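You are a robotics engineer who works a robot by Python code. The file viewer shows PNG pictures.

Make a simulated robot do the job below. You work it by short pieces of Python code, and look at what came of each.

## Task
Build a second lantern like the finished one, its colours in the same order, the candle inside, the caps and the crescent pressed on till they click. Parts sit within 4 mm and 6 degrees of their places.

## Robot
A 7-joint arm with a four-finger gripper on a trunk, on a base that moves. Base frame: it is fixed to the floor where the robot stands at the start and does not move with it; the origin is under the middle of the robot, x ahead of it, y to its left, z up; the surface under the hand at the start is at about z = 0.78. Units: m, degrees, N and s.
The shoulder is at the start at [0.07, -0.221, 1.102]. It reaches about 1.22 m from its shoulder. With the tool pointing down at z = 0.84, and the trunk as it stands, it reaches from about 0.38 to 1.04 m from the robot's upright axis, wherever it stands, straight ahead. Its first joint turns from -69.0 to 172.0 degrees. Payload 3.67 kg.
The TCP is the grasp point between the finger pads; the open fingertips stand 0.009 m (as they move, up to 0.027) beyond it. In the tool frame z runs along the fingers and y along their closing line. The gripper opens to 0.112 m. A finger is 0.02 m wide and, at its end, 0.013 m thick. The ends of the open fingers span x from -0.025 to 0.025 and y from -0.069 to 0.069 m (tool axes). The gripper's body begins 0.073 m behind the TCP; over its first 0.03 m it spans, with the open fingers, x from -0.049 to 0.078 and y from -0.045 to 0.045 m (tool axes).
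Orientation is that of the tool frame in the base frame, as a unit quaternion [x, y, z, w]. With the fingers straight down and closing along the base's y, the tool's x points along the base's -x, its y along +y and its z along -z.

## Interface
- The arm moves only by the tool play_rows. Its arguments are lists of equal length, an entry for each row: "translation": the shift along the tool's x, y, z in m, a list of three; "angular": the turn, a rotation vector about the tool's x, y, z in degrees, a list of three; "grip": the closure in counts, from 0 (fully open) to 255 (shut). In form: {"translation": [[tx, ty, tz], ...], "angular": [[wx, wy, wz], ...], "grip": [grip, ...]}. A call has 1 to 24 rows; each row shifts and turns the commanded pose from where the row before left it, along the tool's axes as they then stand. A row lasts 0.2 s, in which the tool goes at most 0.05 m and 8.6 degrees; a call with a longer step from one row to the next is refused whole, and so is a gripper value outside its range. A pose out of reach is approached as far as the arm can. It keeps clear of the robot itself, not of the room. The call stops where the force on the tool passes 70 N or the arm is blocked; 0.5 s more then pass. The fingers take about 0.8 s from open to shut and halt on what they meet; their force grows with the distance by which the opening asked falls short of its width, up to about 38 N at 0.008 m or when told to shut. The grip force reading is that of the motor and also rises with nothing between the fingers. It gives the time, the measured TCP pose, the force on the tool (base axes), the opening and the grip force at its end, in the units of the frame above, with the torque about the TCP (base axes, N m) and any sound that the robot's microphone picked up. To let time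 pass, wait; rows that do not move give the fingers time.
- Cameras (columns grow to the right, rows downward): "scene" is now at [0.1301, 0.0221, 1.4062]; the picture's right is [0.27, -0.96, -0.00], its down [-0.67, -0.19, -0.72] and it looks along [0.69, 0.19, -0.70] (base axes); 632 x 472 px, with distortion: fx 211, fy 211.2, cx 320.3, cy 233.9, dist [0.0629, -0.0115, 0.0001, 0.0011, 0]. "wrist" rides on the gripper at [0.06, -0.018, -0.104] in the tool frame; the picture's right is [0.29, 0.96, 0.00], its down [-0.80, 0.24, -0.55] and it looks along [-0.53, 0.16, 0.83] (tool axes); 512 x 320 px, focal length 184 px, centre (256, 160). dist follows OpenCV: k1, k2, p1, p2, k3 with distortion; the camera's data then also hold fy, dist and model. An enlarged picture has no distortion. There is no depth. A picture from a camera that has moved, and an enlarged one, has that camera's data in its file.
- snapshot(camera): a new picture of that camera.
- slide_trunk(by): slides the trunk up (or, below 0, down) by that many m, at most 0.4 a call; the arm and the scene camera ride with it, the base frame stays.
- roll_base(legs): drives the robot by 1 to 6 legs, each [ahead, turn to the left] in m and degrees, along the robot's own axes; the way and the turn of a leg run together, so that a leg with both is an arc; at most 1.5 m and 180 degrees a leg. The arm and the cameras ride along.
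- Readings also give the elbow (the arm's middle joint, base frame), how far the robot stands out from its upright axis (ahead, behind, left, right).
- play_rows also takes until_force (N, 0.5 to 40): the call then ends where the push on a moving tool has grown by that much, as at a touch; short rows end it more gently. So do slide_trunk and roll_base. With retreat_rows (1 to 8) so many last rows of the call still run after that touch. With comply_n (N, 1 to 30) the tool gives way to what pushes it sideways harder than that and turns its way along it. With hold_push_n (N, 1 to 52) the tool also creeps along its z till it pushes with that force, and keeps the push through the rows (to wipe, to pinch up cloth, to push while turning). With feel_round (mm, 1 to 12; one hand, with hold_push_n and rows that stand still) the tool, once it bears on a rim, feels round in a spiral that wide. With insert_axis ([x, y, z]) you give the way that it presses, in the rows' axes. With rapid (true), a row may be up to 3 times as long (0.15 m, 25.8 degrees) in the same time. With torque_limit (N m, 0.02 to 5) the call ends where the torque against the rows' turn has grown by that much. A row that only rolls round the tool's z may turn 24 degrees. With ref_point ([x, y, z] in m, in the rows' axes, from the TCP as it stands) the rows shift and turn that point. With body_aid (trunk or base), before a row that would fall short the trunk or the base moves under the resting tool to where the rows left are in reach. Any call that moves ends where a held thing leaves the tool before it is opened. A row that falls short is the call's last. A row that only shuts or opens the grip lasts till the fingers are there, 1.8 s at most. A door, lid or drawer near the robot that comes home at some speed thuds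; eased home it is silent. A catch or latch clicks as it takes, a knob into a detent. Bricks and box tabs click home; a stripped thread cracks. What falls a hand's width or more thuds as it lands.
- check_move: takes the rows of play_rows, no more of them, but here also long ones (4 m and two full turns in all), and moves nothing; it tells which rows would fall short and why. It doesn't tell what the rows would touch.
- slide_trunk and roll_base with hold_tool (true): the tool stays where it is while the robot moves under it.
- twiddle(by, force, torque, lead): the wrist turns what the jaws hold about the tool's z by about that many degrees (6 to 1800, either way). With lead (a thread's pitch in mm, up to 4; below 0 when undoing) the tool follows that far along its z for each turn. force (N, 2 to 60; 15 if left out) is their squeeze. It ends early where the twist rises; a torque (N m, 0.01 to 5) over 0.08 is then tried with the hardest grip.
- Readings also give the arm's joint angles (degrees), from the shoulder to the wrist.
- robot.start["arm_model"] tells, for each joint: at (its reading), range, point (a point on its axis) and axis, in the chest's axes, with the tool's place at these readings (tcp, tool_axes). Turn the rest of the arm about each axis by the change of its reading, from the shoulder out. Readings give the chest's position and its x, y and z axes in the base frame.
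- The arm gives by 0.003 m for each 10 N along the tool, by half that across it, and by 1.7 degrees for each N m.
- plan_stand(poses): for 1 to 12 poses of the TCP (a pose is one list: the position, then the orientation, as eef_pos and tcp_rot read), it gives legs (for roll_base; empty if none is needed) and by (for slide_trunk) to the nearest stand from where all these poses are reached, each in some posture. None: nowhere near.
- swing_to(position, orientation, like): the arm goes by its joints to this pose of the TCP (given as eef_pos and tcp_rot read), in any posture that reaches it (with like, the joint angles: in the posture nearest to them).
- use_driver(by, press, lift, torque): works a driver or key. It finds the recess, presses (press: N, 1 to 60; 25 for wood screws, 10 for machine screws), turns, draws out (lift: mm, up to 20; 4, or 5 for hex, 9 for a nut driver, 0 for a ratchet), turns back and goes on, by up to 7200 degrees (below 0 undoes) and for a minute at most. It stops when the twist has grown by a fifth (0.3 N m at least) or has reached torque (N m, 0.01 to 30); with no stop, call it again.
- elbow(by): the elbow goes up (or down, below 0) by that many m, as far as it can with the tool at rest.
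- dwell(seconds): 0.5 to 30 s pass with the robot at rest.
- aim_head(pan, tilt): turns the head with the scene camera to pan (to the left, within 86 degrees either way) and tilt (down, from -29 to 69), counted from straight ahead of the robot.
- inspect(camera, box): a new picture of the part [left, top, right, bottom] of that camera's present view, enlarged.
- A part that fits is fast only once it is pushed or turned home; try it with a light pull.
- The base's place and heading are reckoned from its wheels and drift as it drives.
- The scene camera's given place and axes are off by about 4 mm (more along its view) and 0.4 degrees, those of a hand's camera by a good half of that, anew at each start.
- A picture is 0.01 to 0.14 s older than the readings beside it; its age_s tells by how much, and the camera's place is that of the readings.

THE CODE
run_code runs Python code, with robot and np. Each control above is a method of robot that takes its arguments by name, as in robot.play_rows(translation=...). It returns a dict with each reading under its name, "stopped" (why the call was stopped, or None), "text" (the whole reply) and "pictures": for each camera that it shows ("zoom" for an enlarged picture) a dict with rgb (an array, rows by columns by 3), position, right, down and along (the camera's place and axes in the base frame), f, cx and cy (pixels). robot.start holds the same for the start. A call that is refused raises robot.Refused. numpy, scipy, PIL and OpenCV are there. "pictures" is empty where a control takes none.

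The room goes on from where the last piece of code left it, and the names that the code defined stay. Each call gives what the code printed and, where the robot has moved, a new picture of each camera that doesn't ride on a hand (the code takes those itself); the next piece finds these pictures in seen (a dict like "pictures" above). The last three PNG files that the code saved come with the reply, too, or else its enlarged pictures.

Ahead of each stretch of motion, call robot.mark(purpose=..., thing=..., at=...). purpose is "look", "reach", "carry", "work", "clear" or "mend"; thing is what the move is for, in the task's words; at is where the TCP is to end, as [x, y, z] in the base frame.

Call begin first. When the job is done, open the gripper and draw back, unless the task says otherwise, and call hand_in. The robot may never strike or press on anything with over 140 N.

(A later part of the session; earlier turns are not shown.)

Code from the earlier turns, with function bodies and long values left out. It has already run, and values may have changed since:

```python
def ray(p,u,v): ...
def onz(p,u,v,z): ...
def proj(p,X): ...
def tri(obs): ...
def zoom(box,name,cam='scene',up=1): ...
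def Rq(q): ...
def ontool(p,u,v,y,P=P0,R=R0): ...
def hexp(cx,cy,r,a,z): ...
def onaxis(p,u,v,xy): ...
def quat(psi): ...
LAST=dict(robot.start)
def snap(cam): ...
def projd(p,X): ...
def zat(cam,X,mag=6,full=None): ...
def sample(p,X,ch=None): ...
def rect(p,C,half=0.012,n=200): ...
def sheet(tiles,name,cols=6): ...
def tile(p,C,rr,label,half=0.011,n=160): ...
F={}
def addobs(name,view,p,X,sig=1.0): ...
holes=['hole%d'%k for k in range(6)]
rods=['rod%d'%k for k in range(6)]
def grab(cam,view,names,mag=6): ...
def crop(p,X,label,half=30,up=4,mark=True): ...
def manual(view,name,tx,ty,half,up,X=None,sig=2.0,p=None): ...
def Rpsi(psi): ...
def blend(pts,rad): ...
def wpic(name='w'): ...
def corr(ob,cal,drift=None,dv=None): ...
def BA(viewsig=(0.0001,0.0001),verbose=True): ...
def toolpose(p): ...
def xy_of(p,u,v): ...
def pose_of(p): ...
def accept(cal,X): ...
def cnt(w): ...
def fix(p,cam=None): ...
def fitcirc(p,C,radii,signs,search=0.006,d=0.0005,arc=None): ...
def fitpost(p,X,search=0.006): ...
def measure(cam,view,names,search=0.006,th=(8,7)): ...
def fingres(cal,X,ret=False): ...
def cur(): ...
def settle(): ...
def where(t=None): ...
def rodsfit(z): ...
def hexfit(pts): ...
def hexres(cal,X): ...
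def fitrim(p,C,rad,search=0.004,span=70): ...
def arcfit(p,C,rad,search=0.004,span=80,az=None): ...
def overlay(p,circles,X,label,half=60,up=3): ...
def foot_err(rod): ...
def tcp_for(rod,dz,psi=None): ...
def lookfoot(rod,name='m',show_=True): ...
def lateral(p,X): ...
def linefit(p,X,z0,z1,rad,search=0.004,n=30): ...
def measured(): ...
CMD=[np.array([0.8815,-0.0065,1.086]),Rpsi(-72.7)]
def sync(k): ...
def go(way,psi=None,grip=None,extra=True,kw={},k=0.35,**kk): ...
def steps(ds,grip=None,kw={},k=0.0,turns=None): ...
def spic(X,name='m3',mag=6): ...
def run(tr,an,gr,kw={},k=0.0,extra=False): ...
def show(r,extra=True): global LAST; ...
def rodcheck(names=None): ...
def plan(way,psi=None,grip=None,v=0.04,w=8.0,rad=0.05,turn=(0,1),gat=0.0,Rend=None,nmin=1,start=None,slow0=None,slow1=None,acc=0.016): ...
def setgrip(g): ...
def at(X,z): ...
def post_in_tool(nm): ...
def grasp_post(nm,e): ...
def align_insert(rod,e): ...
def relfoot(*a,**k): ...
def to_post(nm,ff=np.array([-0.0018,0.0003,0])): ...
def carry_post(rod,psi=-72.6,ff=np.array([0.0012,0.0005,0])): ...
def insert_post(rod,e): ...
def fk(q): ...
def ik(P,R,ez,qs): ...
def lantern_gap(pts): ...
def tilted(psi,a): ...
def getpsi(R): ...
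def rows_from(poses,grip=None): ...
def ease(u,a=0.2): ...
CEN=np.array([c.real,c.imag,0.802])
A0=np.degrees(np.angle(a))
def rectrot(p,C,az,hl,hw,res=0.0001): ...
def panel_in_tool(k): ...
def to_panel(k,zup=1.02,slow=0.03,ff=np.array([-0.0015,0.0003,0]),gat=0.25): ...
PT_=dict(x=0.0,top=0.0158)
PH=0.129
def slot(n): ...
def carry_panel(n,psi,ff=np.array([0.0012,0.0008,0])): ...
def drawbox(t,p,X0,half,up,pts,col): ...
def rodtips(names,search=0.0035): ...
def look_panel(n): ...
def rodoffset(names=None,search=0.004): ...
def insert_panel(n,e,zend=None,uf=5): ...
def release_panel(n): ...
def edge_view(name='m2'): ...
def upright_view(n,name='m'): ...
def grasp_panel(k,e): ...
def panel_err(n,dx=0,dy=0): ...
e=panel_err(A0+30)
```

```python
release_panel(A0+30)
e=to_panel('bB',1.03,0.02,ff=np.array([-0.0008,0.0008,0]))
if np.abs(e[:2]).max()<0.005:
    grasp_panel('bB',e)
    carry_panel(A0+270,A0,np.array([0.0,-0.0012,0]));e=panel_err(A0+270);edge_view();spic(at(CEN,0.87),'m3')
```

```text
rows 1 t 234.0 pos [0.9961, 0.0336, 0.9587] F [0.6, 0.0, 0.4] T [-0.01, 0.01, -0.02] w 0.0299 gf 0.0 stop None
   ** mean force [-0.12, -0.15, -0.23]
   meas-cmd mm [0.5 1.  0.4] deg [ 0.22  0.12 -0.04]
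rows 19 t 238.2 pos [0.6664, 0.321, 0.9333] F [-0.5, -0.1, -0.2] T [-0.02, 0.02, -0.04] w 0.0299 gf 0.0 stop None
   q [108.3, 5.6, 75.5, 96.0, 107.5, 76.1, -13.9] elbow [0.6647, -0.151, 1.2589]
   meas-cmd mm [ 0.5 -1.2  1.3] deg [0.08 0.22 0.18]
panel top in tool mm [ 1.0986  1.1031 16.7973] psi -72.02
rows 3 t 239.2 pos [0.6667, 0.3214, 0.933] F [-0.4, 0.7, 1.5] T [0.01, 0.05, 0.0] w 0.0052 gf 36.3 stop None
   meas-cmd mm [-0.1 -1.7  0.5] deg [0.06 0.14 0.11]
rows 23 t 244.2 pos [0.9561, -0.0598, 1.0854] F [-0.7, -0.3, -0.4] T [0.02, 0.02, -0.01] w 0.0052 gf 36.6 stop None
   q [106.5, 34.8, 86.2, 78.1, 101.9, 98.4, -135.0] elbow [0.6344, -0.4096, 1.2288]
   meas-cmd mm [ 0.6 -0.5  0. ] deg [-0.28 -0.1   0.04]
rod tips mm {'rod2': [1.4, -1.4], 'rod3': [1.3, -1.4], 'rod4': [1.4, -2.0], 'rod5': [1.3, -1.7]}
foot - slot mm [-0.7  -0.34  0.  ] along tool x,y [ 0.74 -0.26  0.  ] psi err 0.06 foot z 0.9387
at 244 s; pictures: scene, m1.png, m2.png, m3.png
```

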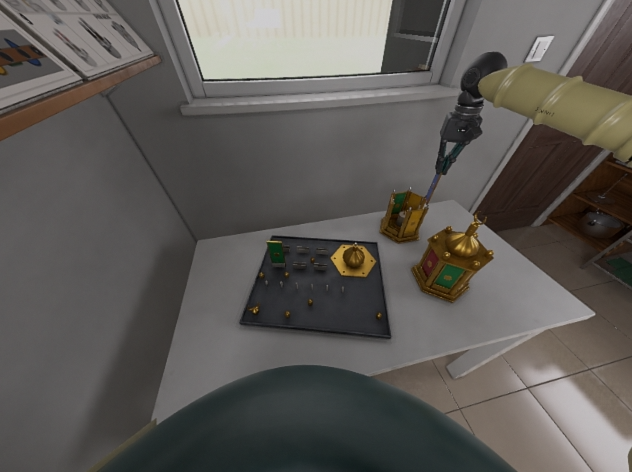

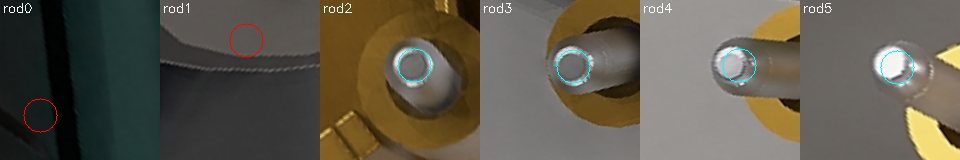

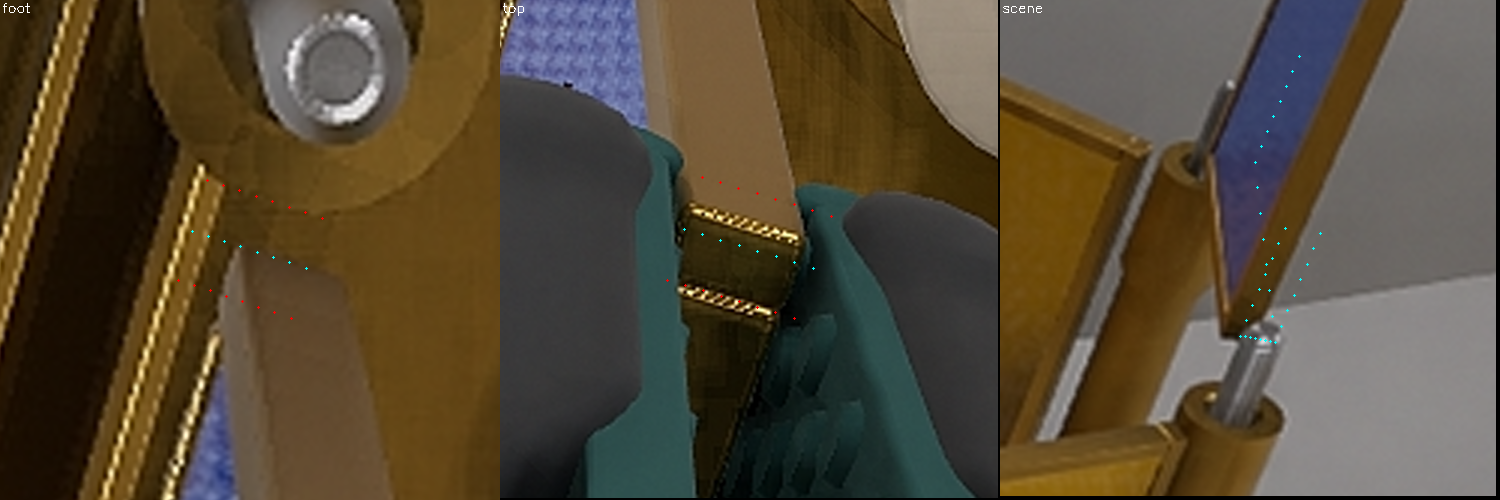

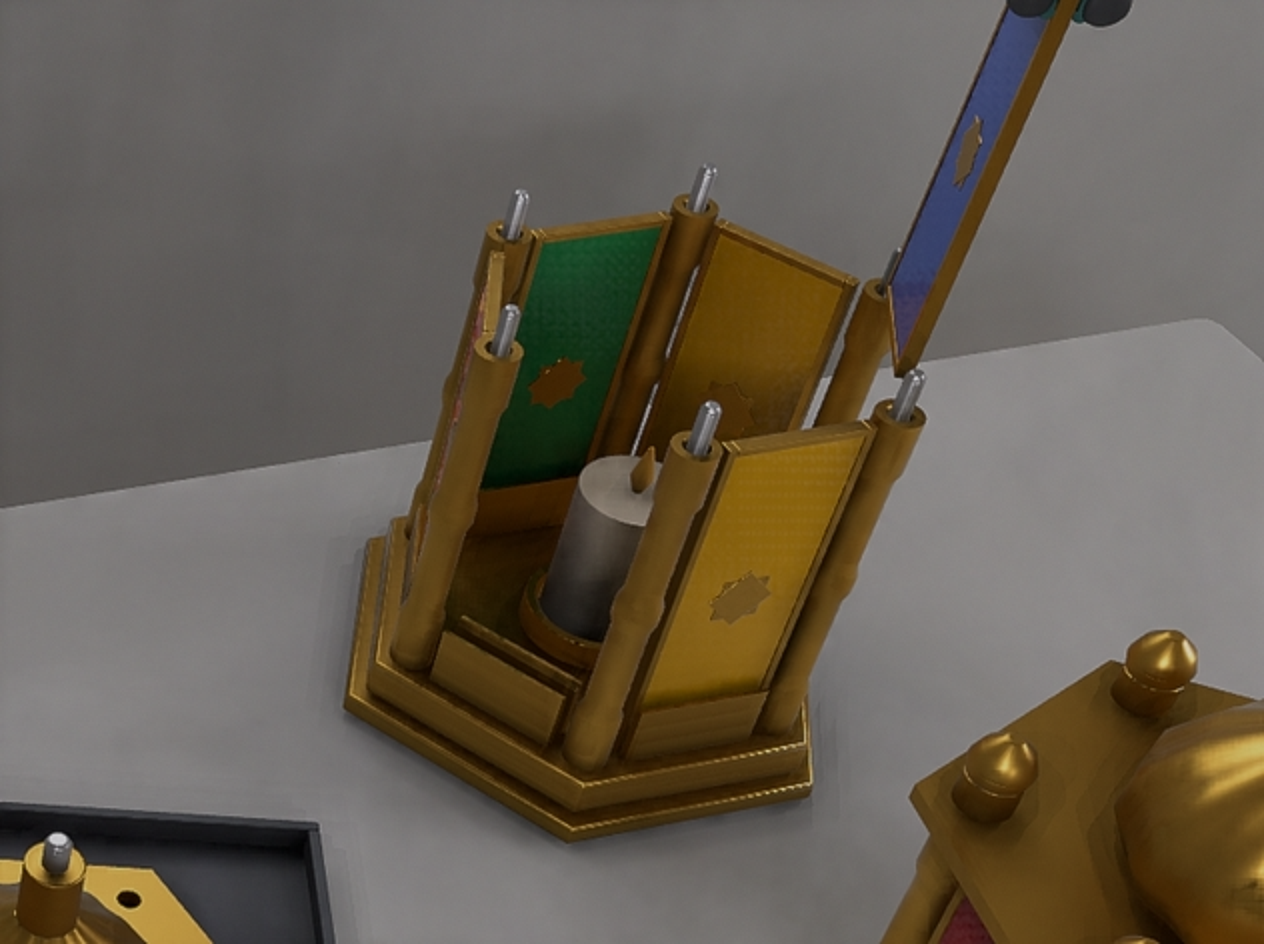

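```python
zf=insert_panel(A0+270,np.array([-0.0008,0.0010,0]),zend=0.9585)
if zf<0.8165:
    release_panel(A0+270);settle();spic(at(CEN,0.87),'m')
    e=to_panel('gF',1.03,0.02,ff=np.array([-0.0008,0.0008,0]))
    if np.abs(e[:2]).max()<0.005:
        grasp_panel('gF',e)
        carry_panel(A0+150,A0-120,np.array([0.0005,-0.0005,0]));e=panel_err(A0+150);edge_view();upright_view(A0+150,'m1');spic(at(CEN,0.87),'m3')
```

```text
rows 18 t 250.1 pos [0.9549, -0.0594, 0.9593] F [-0.1, 0.5, -1.4] T [0.01, -0.01, 0.05] w 0.0052 gf 36.5 stop None
   meas-cmd mm [-1.   1.6  0.7] deg [-0.14 -0.04  0.03]
panel foot z 0.8134 elbow [0.6398, -0.4182, 1.1715]
rows 1 t 250.9 pos [0.9555, -0.0598, 0.9594] F [-1.1, 1.3, -0.2] T [-0.03, 0.01, -0.01] w 0.0299 gf 0.0 stop None
   ** mean force [0.08, 0.0, -0.01]
   meas-cmd mm [-0.7  1.1  1.2] deg [-0.16 -0.06 -0.02]
rows 23 t 255.8 pos [0.5719, 0.3693, 0.9334] F [0.2, 0.1, -0.1] T [0.02, 0.03, 0.01] w 0.0299 gf 0.1 stop None
   q [107.3, -0.5, 79.4, 99.7, 105.7, 76.9, -3.2] elbow [0.6597, -0.0953, 1.2541]
   meas-cmd mm [ 0.1 -1.2  1.5] deg [0.18 0.01 0.31]
panel top in tool mm [ 0.6871  1.155  17.02  ] psi -71.86
rows 3 t 257.0 pos [0.5716, 0.3707, 0.93] F [-0.1, 0.1, -1.1] T [0.0, 0.02, 0.0] w 0.005 gf 36.9 stop None
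   meas-cmd mm [ 0.2 -0.1 -0.3] deg [ 0.04  0.12 -0.31]
rows 22 t 261.9 pos [0.8943, 0.0232, 1.0828] F [0.2, 0.6, -0.6] T [-0.01, -0.01, -0.01] w 0.005 gf 36.4 stop None
   q [113.5, 31.0, 76.9, 85.8, 109.8, 90.9, -6.0] elbow [0.6296, -0.3778, 1.2831]
   meas-cmd mm [-0.6 -1.9 -1.2] deg [ 0.08 -0.19  0.11]
rod tips mm {'rod0': [1.4, -2.3], 'rod1': [1.3, -2.3], 'rod4': [1.2, -2.3], 'rod5': [1.3, -2.3]}
foot - slot mm [-0.93 -0.82  0.  ] along tool x,y [-1.12 -0.53 -0.01] psi err 0.12 foot z 0.9376
picture right = [-0.3947 -0.9188] 12.5 px per mm; cos 0.9305699633666348
at 262 s; pictures: scene, m2.png, m1.png, m3.png
```

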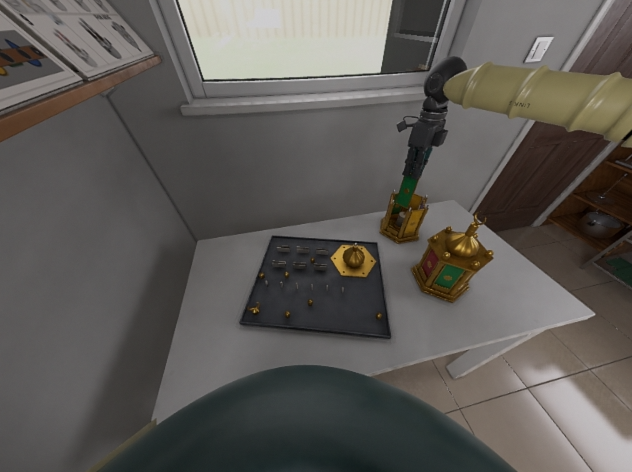

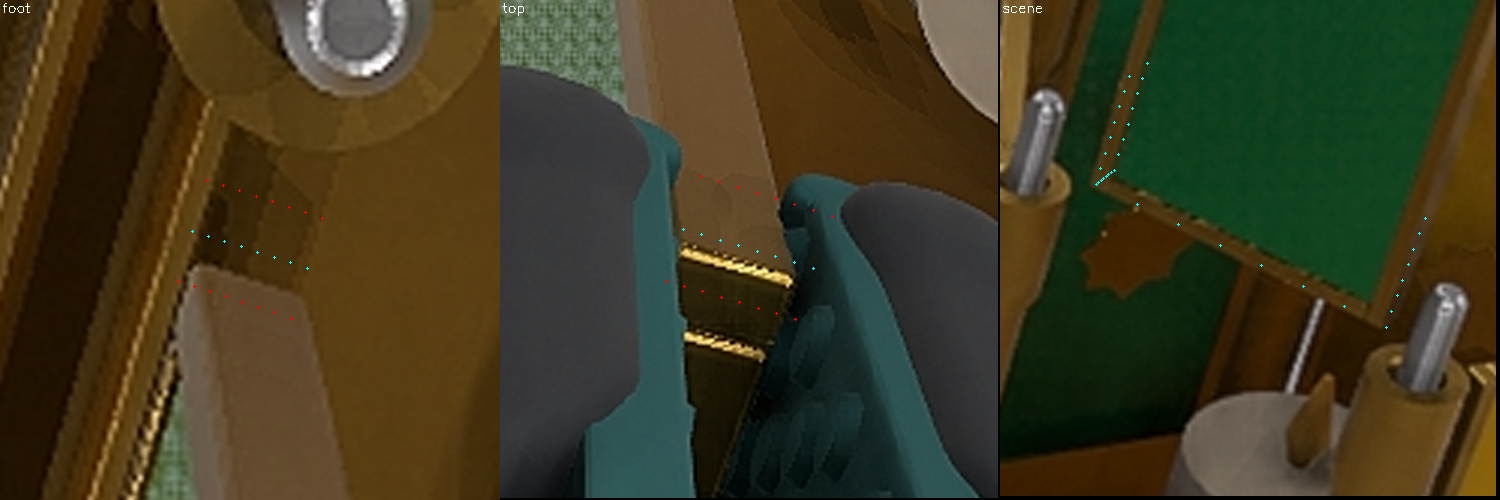

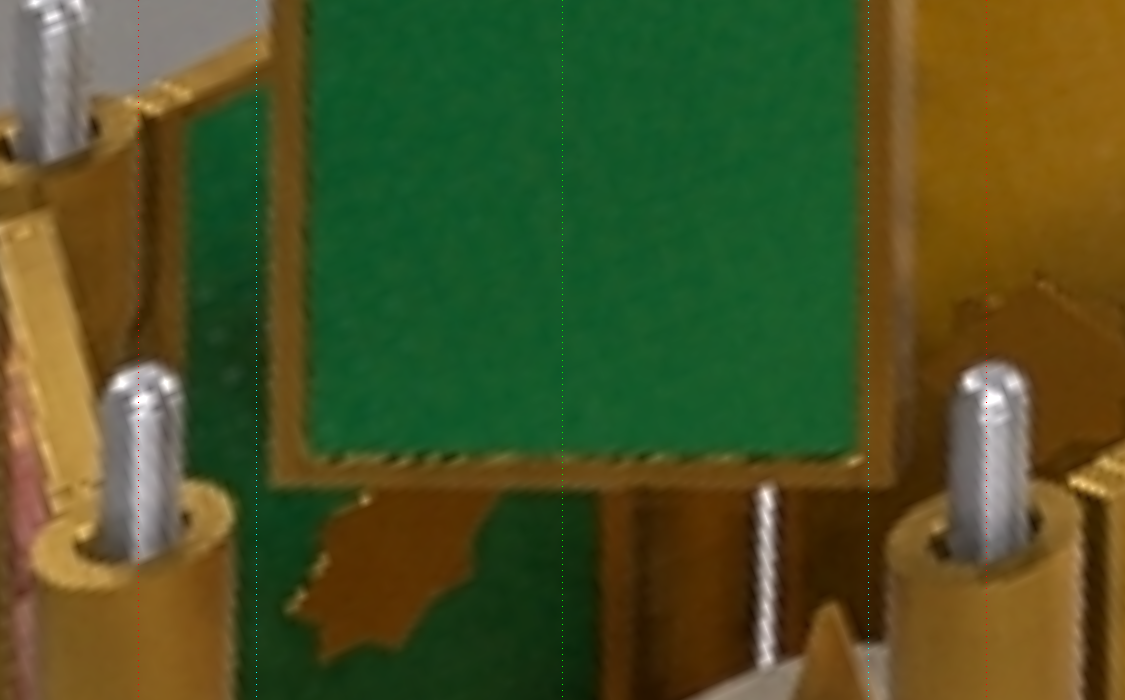

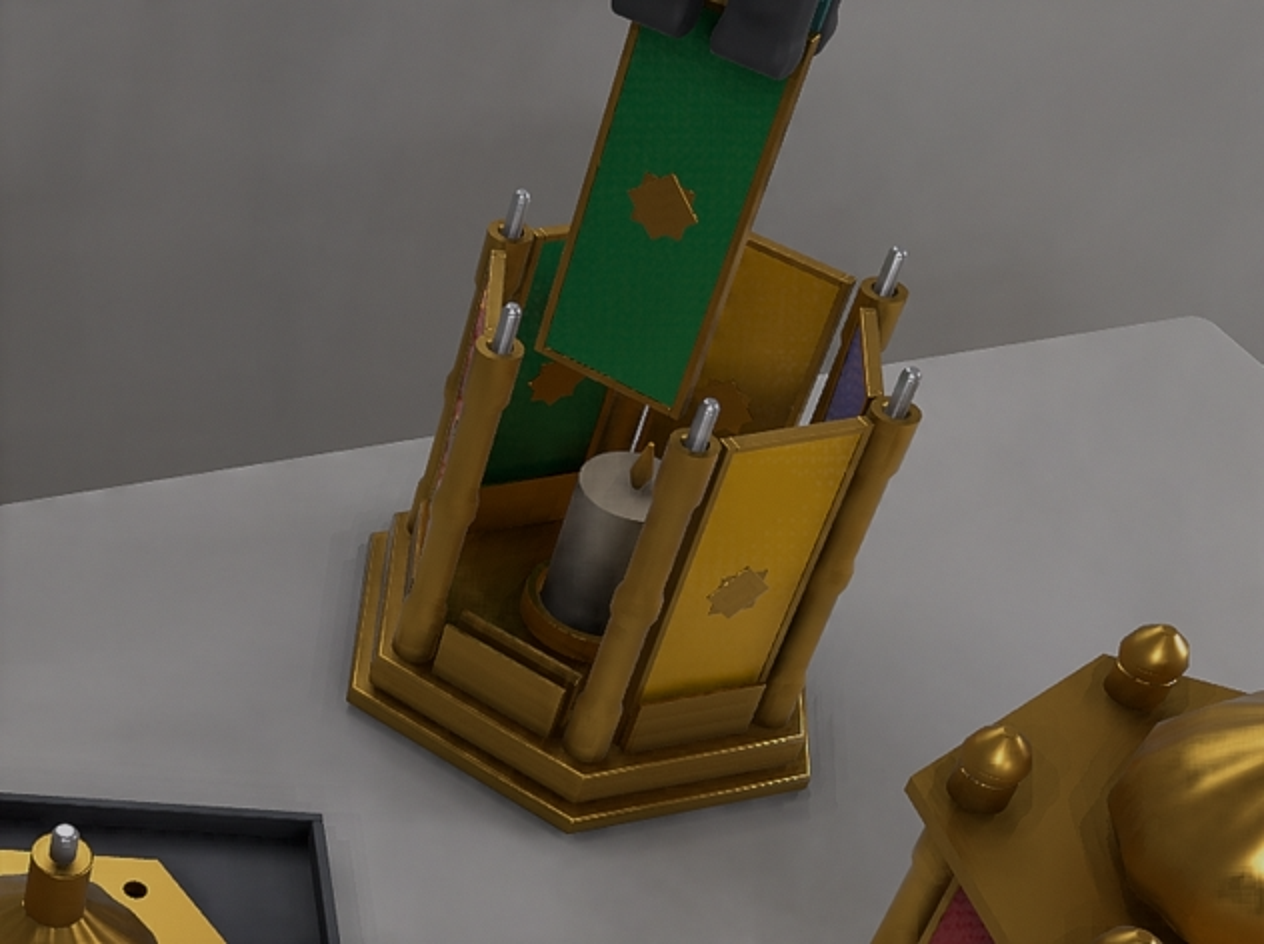

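```python
zf=insert_panel(A0+150,np.array([-0.0010,-0.0019,0]),zend=0.9585)
if zf<0.8165:
    release_panel(A0+150);settle()
spic(at(CEN,0.87),'m3')
T=measure('scene','s9',holes);
Hs=[]
for h in holes:
    p=fix(zat('scene',F[h]));C,rr,sc=fitcirc(p,F[h],[0.0038],[1],0.003);Hs.append(C);print(h,C,rr,round(sc,1))
c,a,res_=hexfit(np.array(Hs));print('roof',c,abs(a),np.degrees(np.angle(a)),np.abs(res_)*1000)
pr=spic([0.7026,0.1307,0.84],'m2')
```

```text
rows 18 t 267.6 pos [0.8959, 0.0245, 0.9589] F [0.4, -0.5, -0.2] T [0.0, 0.01, 0.04] w 0.005 gf 36.2 stop None
   meas-cmd mm [ 0.8 -0.5 -0. ] deg [ 0.03 -0.17  0.04]
panel foot z 0.8145 elbow [0.645, -0.3848, 1.2298]
rows 1 t 268.2 pos [0.8961, 0.0242, 0.9587] F [-0.1, -0.3, 0.2] T [-0.01, 0.03, -0.01] w 0.03 gf 0.0 stop None
   ** mean force [0.02, -0.3, -0.32]
   meas-cmd mm [ 1.  -0.8 -0.2] deg [ 0.11 -0.19  0.04]
s9 hole0 [0.7485 0.1836 0.7905] [3.7034] 9.0
s9 hole1 [0.7699 0.1188 0.7905] [3.7666] 8.9
s9 hole2 [0.7245 0.068  0.7905] [3.7408] 8.4
s9 hole3 [0.6577 0.0817 0.7905] [3.7141] 8.9
s9 hole4 [0.6365 0.1465 0.7902] [3.748] 9.6
s9 hole5 [0.6817 0.1974 0.7905] [3.7027] 9.5
hole0 [0.7483 0.1813 0.7905] [0.0037] 9.0
hole1 [0.7691 0.1167 0.7905] [0.0038] 8.9
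hole2 [0.7236 0.0663 0.7905] [0.0037] 8.4
hole3 [0.6572 0.0804 0.7905] [0.0037] 8.9
hole4 [0.6365 0.1451 0.7902] [0.0037] 9.6
hole5 [0.6819 0.1955 0.7905] [0.0037] 9.5
roof (0.7027617954997282+0.13087083909152422j) 0.06788671730136663 47.92034854102375 [0.0434 0.0452 0.0521 0.1212 0.1332 0.0577]
at 268 s; pictures: scene, m3.png, m2.png
```

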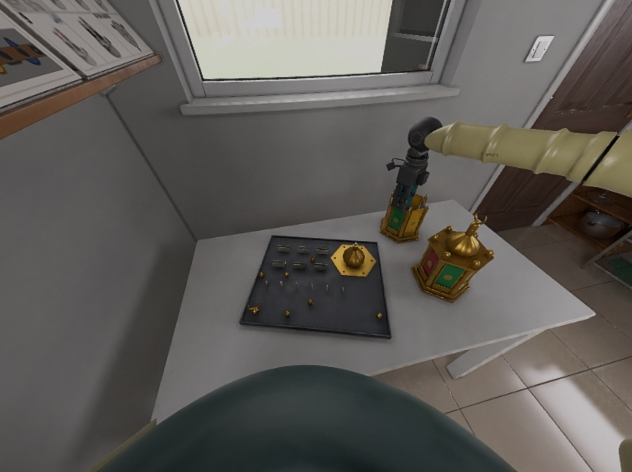

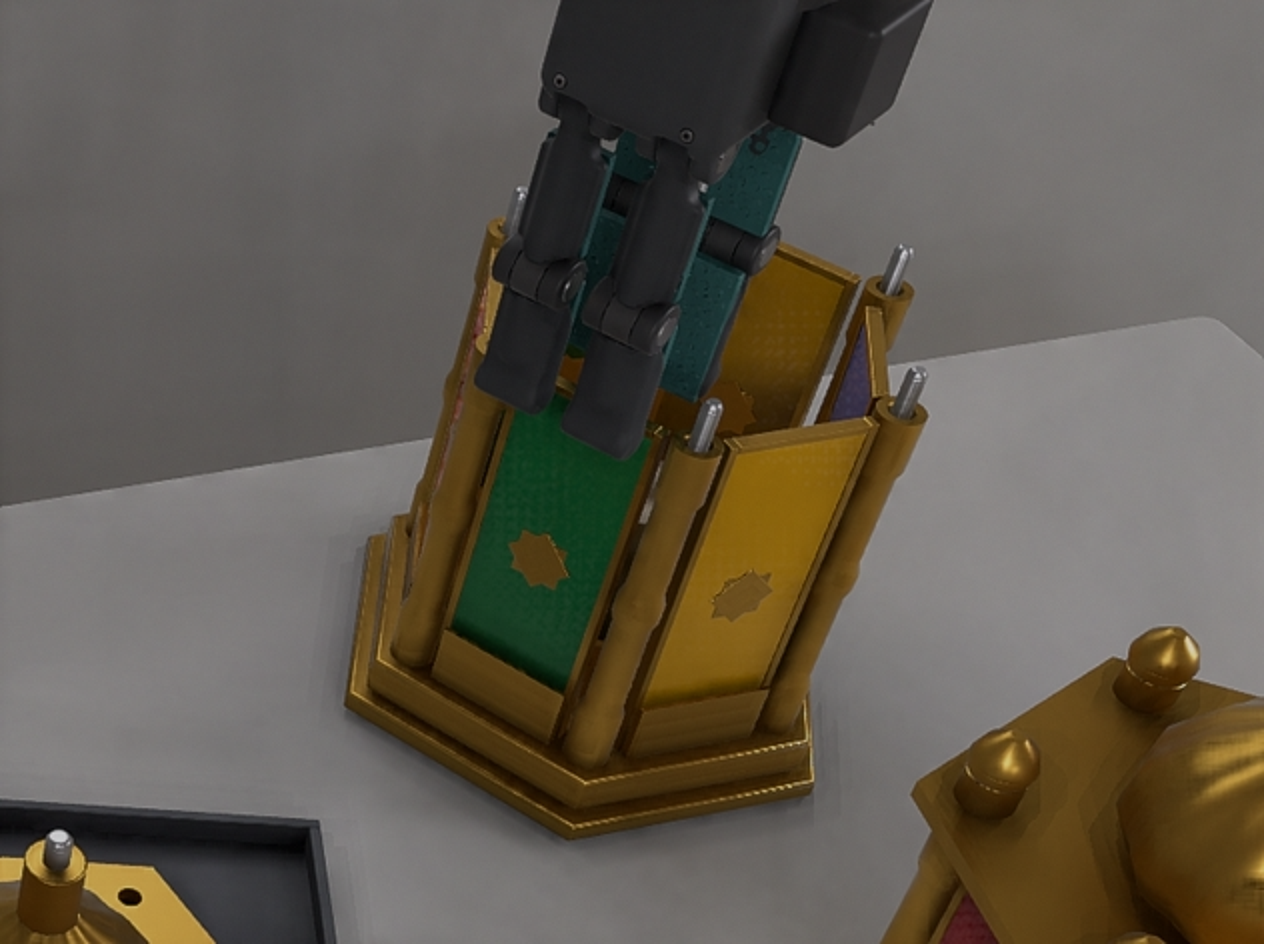

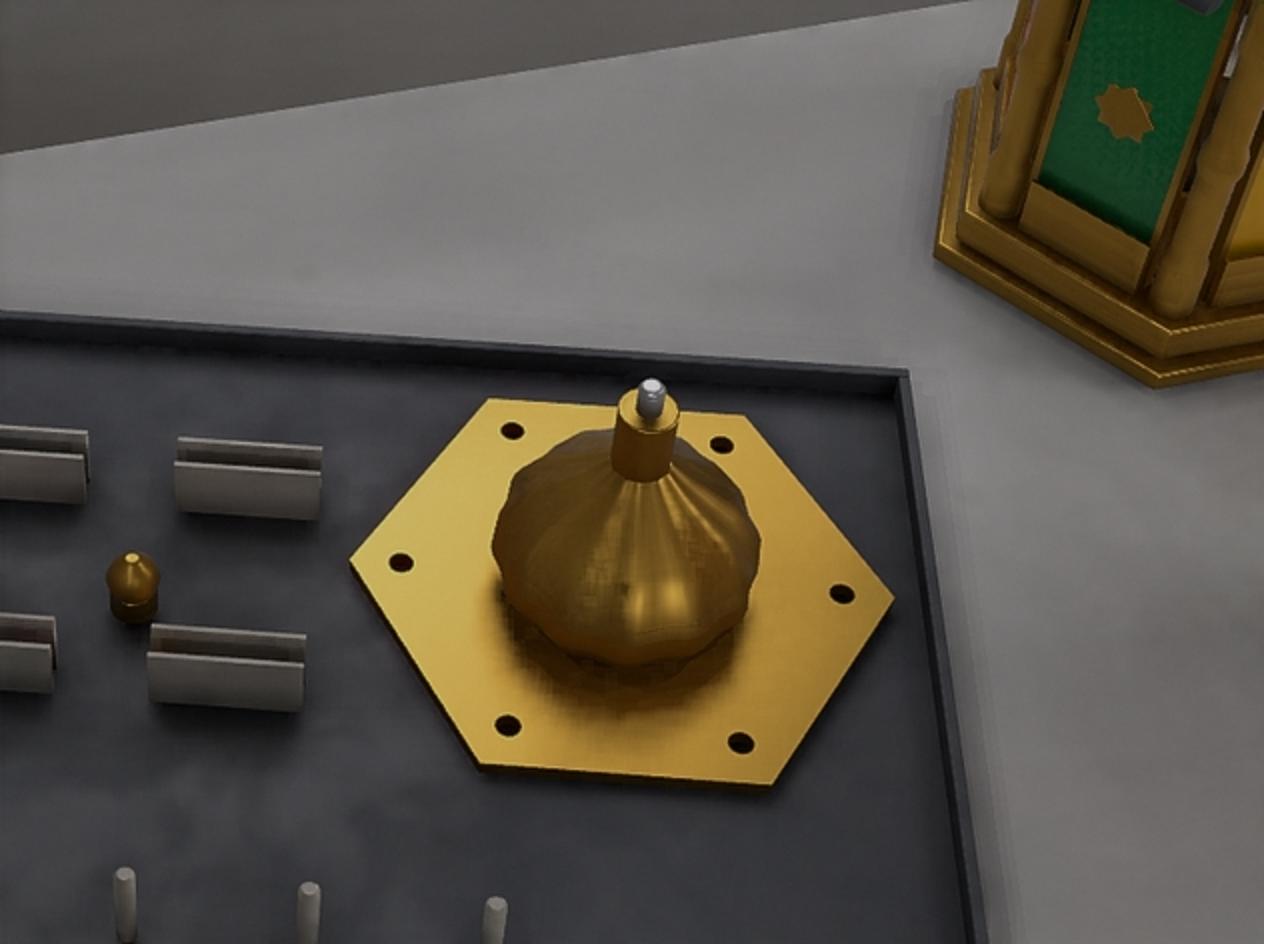

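```python
RC=np.array([0.7028,0.1309,0]);RA=47.92;psr=RA+60-196.7
prf=fix(pr);print('neck top',onaxis(prf,650/2+.25,407/2+.25,RC[:2]),'pin top',onaxis(prf,652/2+.25,386/2+.25,RC[:2]),'neck foot',onaxis(prf,641/2+.25,464/2+.25,RC[:2]))
tgt=at(RC,0.8745)+[-0.0012,0.0008,0];robot.mark(purpose='reach',thing='roof',at=tgt.tolist())
r=go([at(CMD[0],1.02),at(tgt,1.02),tgt],psr,cnt(0.046),v=0.04,rad=[0.04,0.08],slow0=(0.02,0.016),slow1=(0.04,0.011),turn=(0.2,0.7),gat=0.25)
settle()
def holes_in_tool(zt,az0):
    """holes of the roof in the tool frame; az0: world azimuth of hole0"""
    P,R=cur();out={};tiles=[]
    for k in range(6):
        an=np.radians(az0-60*k);X_=np.array([P[0]+0.0679*np.cos(an),P[1]+0.0679*np.sin(an),zt])
        full=snap('wrist');u,v=projd(fix(full,'wrist'),X_)[0]
        if not(8<u<504 and 8<v<312): continue
        p=fix(zat('wrist',X_,6,full));C,rr,sc=fitcirc(p,X_,[0.0038],[0],0.004);ok=sc>4.5 and abs(rr[0]-0.0038)<0.00025
        tiles.append(tile(p,C,rr,'hole%d %s'%(k,'ok' if ok else 'NO'),0.008,240));print(k,C,rr,round(sc,1),ok)
        if ok: out[k]=C
    sheet(tiles,'m1');return out,P,R
def posefit(out):
    ks=list(out);z=np.array([out[k][0]+1j*out[k][1] for k in ks]);e=np.exp(-1j*np.radians(60*np.array(ks)))
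    (c,a),*_=np.linalg.lstsq(np.stack([np.ones(len(ks)),e],1),z,rcond=None);return np.array([c.real,c.imag,0]),abs(a),np.degrees(np.angle(a))
out,P,R=holes_in_tool(0.7905,RA);c,rad_,az=posefit(out);e=R.T@(at(c,0.86)-P);print('centre in tool',e*1000,rad_,az);wpic();
```

```text
neck top [0.7029 0.1305 0.8684] pin top [0.7028 0.1309 0.8771] neck foot [0.7029 0.1303 0.8437]
rows 15 t 271.9 pos [0.7022, 0.1314, 0.8746] F [0.6, 0.4, 0.0] T [0.02, -0.04, -0.02] w 0.0459 gf 0.0 stop None
   q [103.3, 26.4, 73.8, 110.6, 98.0, 76.4, -1.3] elbow [0.6649, -0.3366, 1.2049]
   meas-cmd mm [0.7 0.1 0.1] deg [ 0.11  0.19 -0.23]
0 [0.7486 0.181  0.7905] [0.0039] 10.7 True
1 [0.7646 0.1144 0.7905] [0.0038] 2.1 False
2 [0.724  0.0664 0.7905] [0.0039] 8.8 True
3 [0.6627 0.0854 0.7905] [0.0021] 2.8 False
4 [0.6369 0.1449 0.7905] [0.0039] 8.7 True
5 [0.6823 0.1952 0.7905] [0.0039] 8.3 True
centre in tool [-1.2752  0.7406 14.5182] 0.06772435229711718 47.93451525946366
at 272 s; pictures: scene, m1.png, w.png
```

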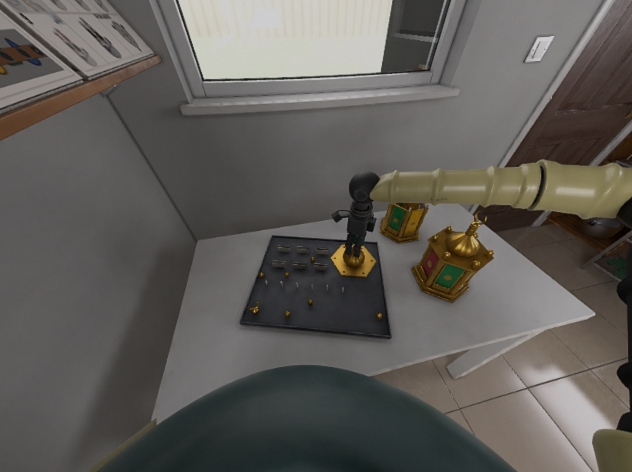

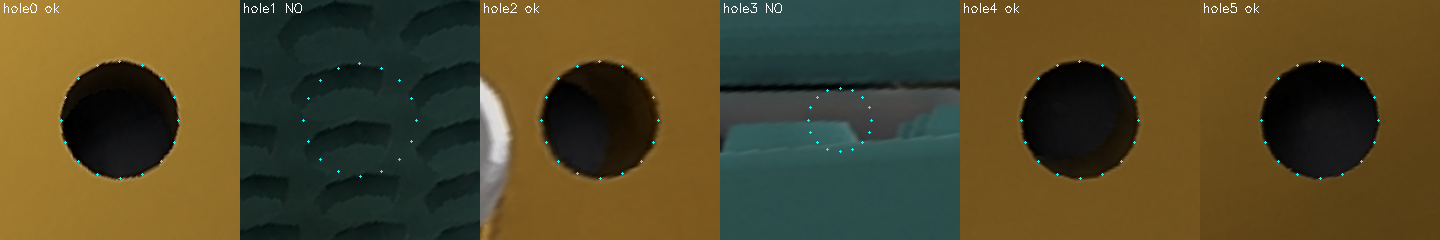

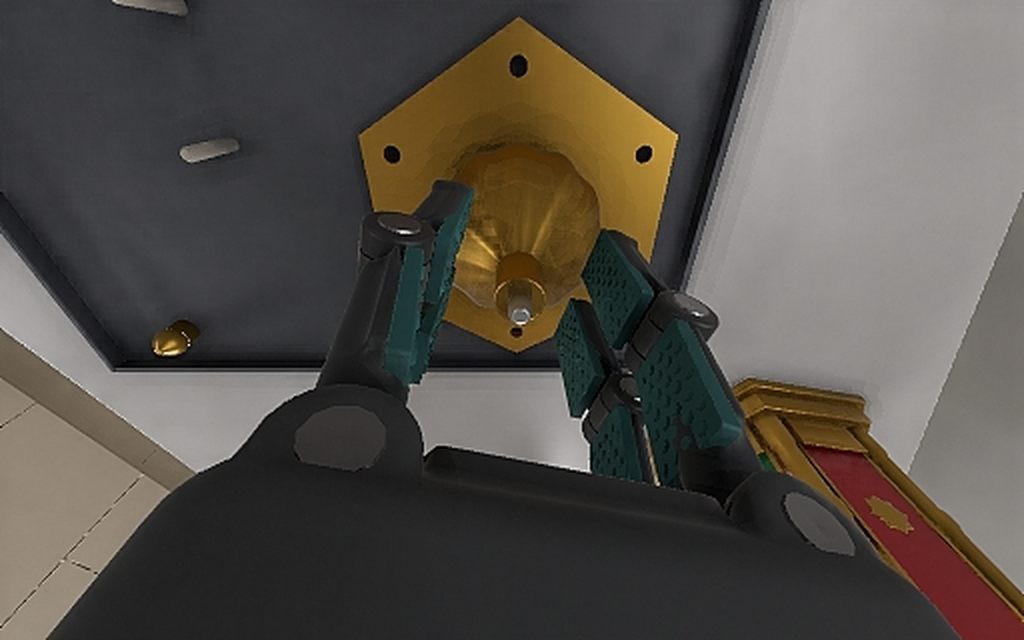

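```python
d=CMD[1]@np.array([e[0],e[1],0.002]);steps([d*0.7,d*0.3,[0,0,0]],grip=[cnt(0.036),cnt(0.026),255]);CMD[0][:2]=RC[:2]
settle();out,P,R=holes_in_tool(0.7905,RA);c,rad_,az=posefit(out);ct_=R.T@(at(c,0.7905)-P);daz=az-getpsi(R);print('centre in tool',ct_*1000,rad_,az,daz)
RH=measured()[0][2]-0.786;psl=A0+60-daz;print(RH,psl)
tgt=at(CEN,0.947+0.005+RH)+[0.0008,0.0003,0]
robot.mark(purpose='carry',thing='roof',at=at(CEN,0.932+RH).tolist())
if 0.011<LAST['grip_width']<0.019:
    r=go([at(CMD[0],1.085),at(tgt,1.085),tgt],psl,v=0.036,rad=[0.11,0.035],slow0=(0.015,0.012),slow1=(0.02,0.008),turn=(0.2,0.8),acc=0.012)
    settle();wpic();spic(at(CEN,0.95),'m3')
    out,P,R=holes_in_tool(measured()[0][2]-RH+0.0045,A0+60)
```

```text
rows 3 t 273.0 pos [0.7031, 0.1295, 0.8735] F [0.1, 0.0, -0.2] T [0.0, 0.03, 0.02] w 0.0143 gf 36.7 stop None
   meas-cmd mm [-0.4  0.1  0.6] deg [ 0.03  0.15 -0.12]
0 [0.7473 0.1821 0.7905] [0.0039] 10.6 True
1 [0.7679 0.1183 0.7905] [0.0032] 3.4 False
2 [0.722  0.0671 0.7905] [0.0038] 6.4 True
3 [0.6558 0.0816 0.7905] [0.0039] 9.4 True
4 [0.6351 0.1463 0.7905] [0.0039] 9.0 True
5 [0.6808 0.1966 0.7905] [0.0039] 8.6 True
centre in tool [ 0.4034  0.1416 82.3857] 0.06794923961331692 47.67583128913166 136.62129213186262
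0.08713066449343954 -69.86720595685226
rows 19 t 277.2 pos [0.9503, 0.0011, 1.0381] F [0.6, 0.4, -2.4] T [0.06, -0.01, -0.02] w 0.0143 gf 37.4 stop None
   q [107.2, 30.3, 79.8, 78.4, 104.5, 91.7, -54.8] elbow [0.6471, -0.3685, 1.2348]
   meas-cmd mm [ 1.4  0.7 -1. ] deg [-0.11 -0.11 -0.22]
0 [0.9781 0.065  0.9555] [0.004] 6.7 True
1 [1.0192 0.0104 0.9555] [0.0039] 3.0 False
2 [ 0.9892 -0.0495  0.9555] [0.0039] 5.2 True
3 [ 0.9235 -0.0597  0.9555] [0.0039] 6.2 True
4 [ 0.8832 -0.0048  0.9555] [0.0039] 6.3 True
5 [0.9104 0.0574 0.9555] [0.0039] 6.4 True
at 277 s; pictures: scene, w.png, m3.png, m1.png
```

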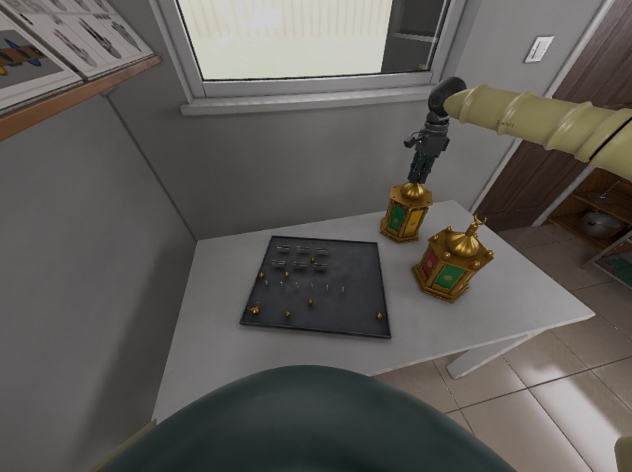

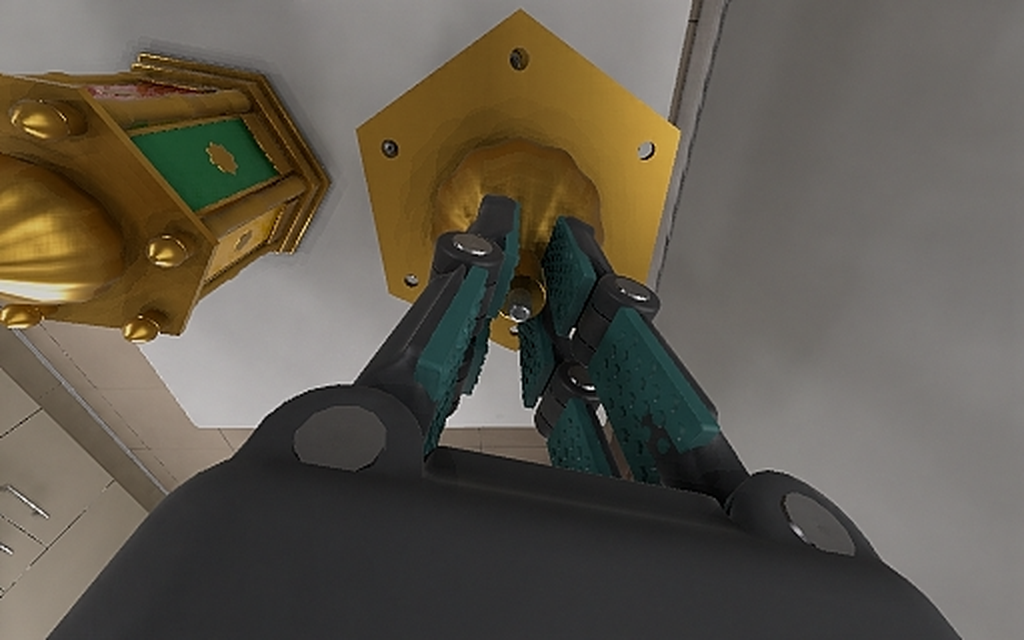

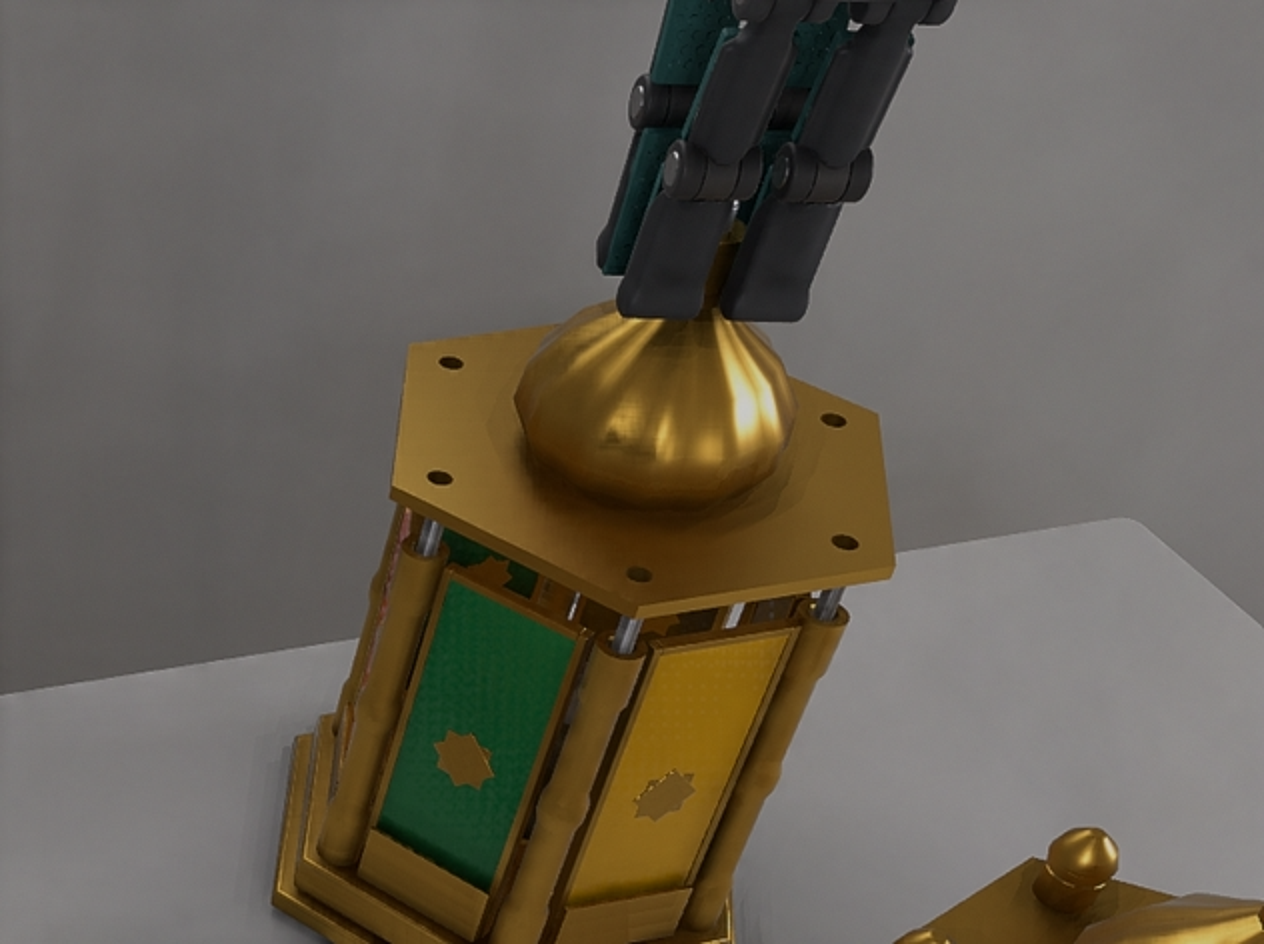

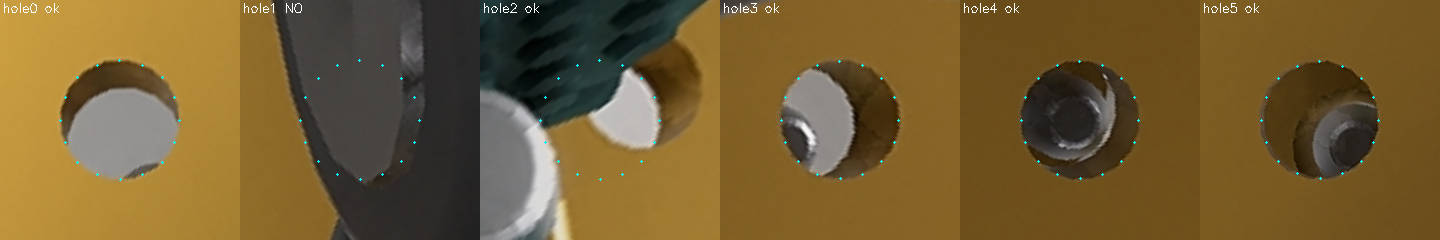

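```python
pc0=fix(snap('wrist'),'wrist');o=pc0['position'];D=[]
for k,rod,t in((5,'rod4',(151,143)),(4,'rod3',(115,122)),(3,'rod2',(70,142))):
    X_=out[k]+np.array([-(t[1]-119.5),-(t[0]-119.5),0])/15000;tip=o+(X_-o)*(0.947-o[2])/(X_[2]-o[2]);D.append((tip,out[k]))
    print(rod,'hole - tip mm',((out[k]-tip)[:2]*1000).round(2),'tip offset',((tip-F[rod])*1000).round(1))
c,rad_,az=posefit({k:out[k] for k in(0,3,4,5)});print('wrist: roof',(c-CEN)[:2]*1000,rad_,az-60-A0)
def scene_holes(zt):
    res=[]
    for k,rod in enumerate(rods):
        if rod=='rod0': continue
        p=fix(zat('scene',at(F[rod],zt)));C,rr,sc=fitcirc(p,at(F[rod],zt),[0.0037],[1],0.005);res.append((k,C));print(rod,((C-F[rod])[:2]*1000).round(2),round(sc,1))
    c,rad_,az=posefit(dict(res));print('scene: roof',(c-CEN)[:2]*1000,rad_,az-A0);return c,az-A0
scene_holes(0.9555);rodcheck(['rod2','rod3'])
```

```text
rod4 hole - tip mm [1.65 1.93] tip offset [ 1.1  0.2 -0.1]
rod3 hole - tip mm [1.44 2.28] tip offset [ 0.8 -0.  -0.1]
rod2 hole - tip mm [0.98 1.67] tip offset [ 1.   0.1 -0.1]
wrist: roof [2.4719 1.7479] 0.06802386337714086 -0.4044576759317122
rod1 [3.82 1.11] 5.6
rod2 [2.74 1.69] 5.8
rod3 [2.54 1.96] 3.6
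rod4 [3.32 2.1 ] 6.8
rod5 [4.19 1.63] 6.2
scene: roof [3.4319 1.632 ] 0.06833128827672255 -0.3308169686649256
rods sideways mm: rod2 -0.30(q62) rod3 -0.20(q59)
at 277 s; pictures: 946_zoom.png, 948_zoom.png, 950_zoom.png
```

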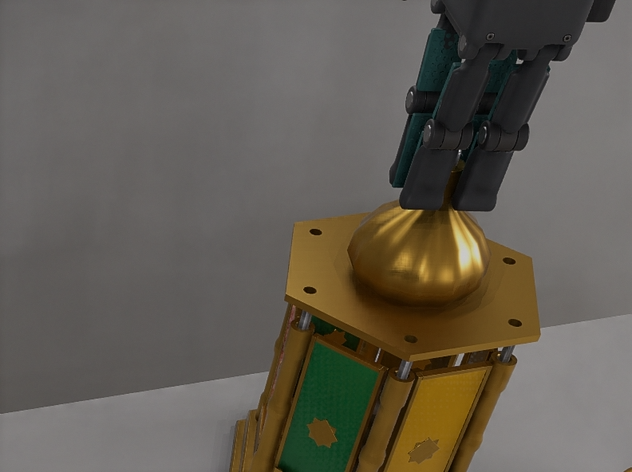

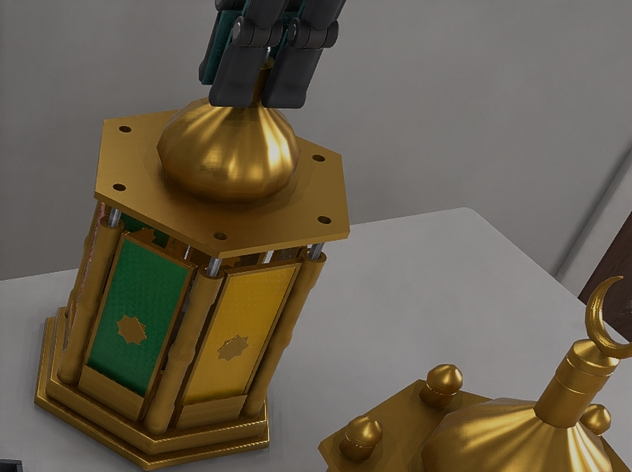

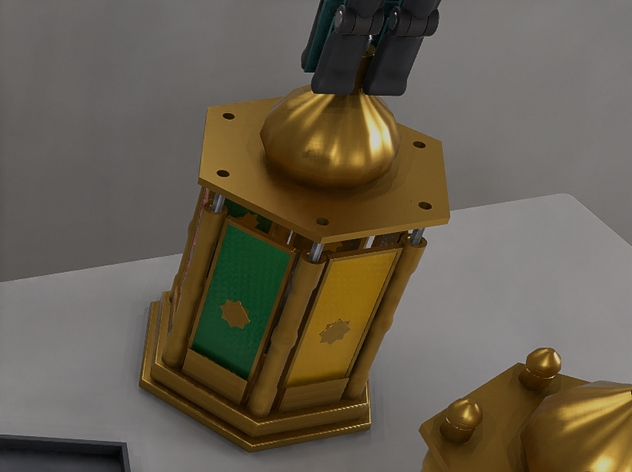

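```python
r=steps([[-0.0011,-0.0013,-0.0008],[-0.0004,-0.0004,-0.0012]],turns=[[0,0,0.25],[0,0,0.1]]);settle()
out,P,R=holes_in_tool(measured()[0][2]-RH+0.0045,A0+60)
scene_holes(measured()[0][2]-RH+0.0053);
```

```text
rows 2 t 277.9 pos [0.9499, -0.0012, 1.0373] F [-0.3, 0.2, -3.0] T [0.0, 0.01, 0.0] w 0.0143 gf 38.0 stop None
   meas-cmd mm [ 0.9 -0.7 -0.1] deg [ 0.05 -0.05  0.07]
0 [0.9753 0.0621 0.9541] [0.0039] 9.2 True
1 [1.0173 0.008  0.9541] [0.0042] 3.3 False
2 [ 0.9875 -0.052   0.9541] [0.0039] 5.5 True
3 [ 0.9219 -0.0627  0.9541] [0.0039] 5.6 True
4 [ 0.8812 -0.0085  0.9541] [0.0039] 5.8 True
5 [0.9078 0.0538 0.9541] [0.0039] 7.0 True
rod1 [ 0.16 -0.5 ] 5.5
rod2 [-0.46 -0.55] 5.8
rod3 [-0.95 -0.75] 3.7
rod4 [-0.67 -0.54] 6.8
rod5 [-0.23 -0.43] 6.2
scene: roof [-0.3805 -0.5187] 0.06808863742568812 0.11676114854709407
at 278 s; pictures: scene, m1.png
```

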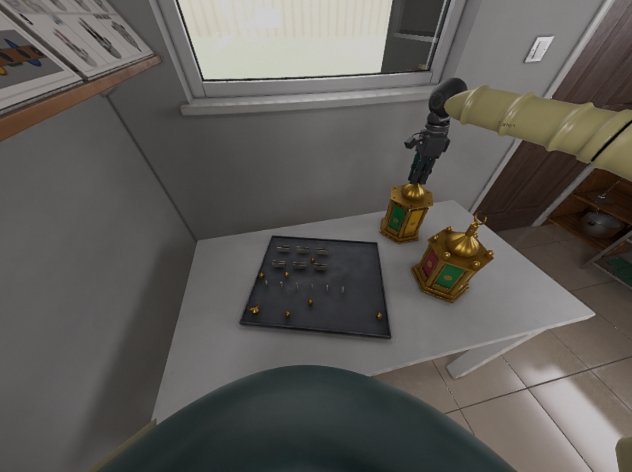

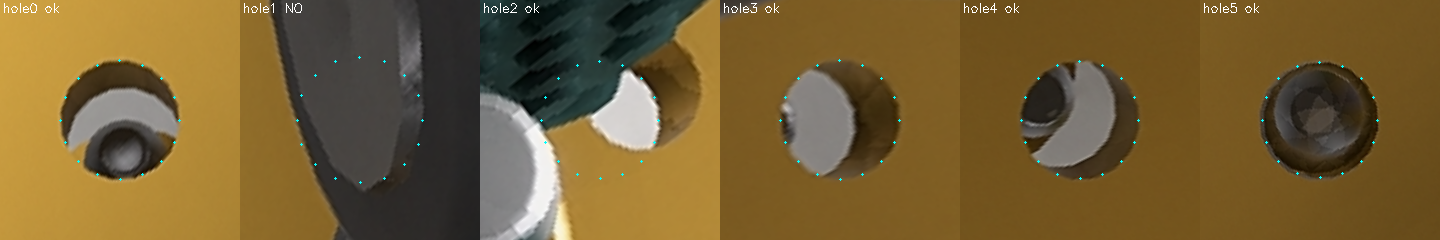

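```python
r=steps([[0.0002,0.0001,-0.001]]+[[0,0,-0.0015]]*3+[[0,0,-0.0025]]*3+[[0,0,-0.0013]]*7,kw=dict(until_force=7))
print('plate underside z',measured()[0][2]-RH)
spic(at(CEN,0.93),'m3');wpic();
```

```text
rows 14 t 280.9 pos [0.9489, -0.0006, 1.0193] F [0.4, -0.3, 5.0] T [0.03, 0.18, 0.0] w 0.0143 gf 37.7 stop None
   meas-cmd mm [ 0.6 -0.3  3.7] deg [ 0.04  0.14 -0.01]
plate underside z 0.9312456523115233
at 281 s; pictures: scene, m3.png, w.png
```

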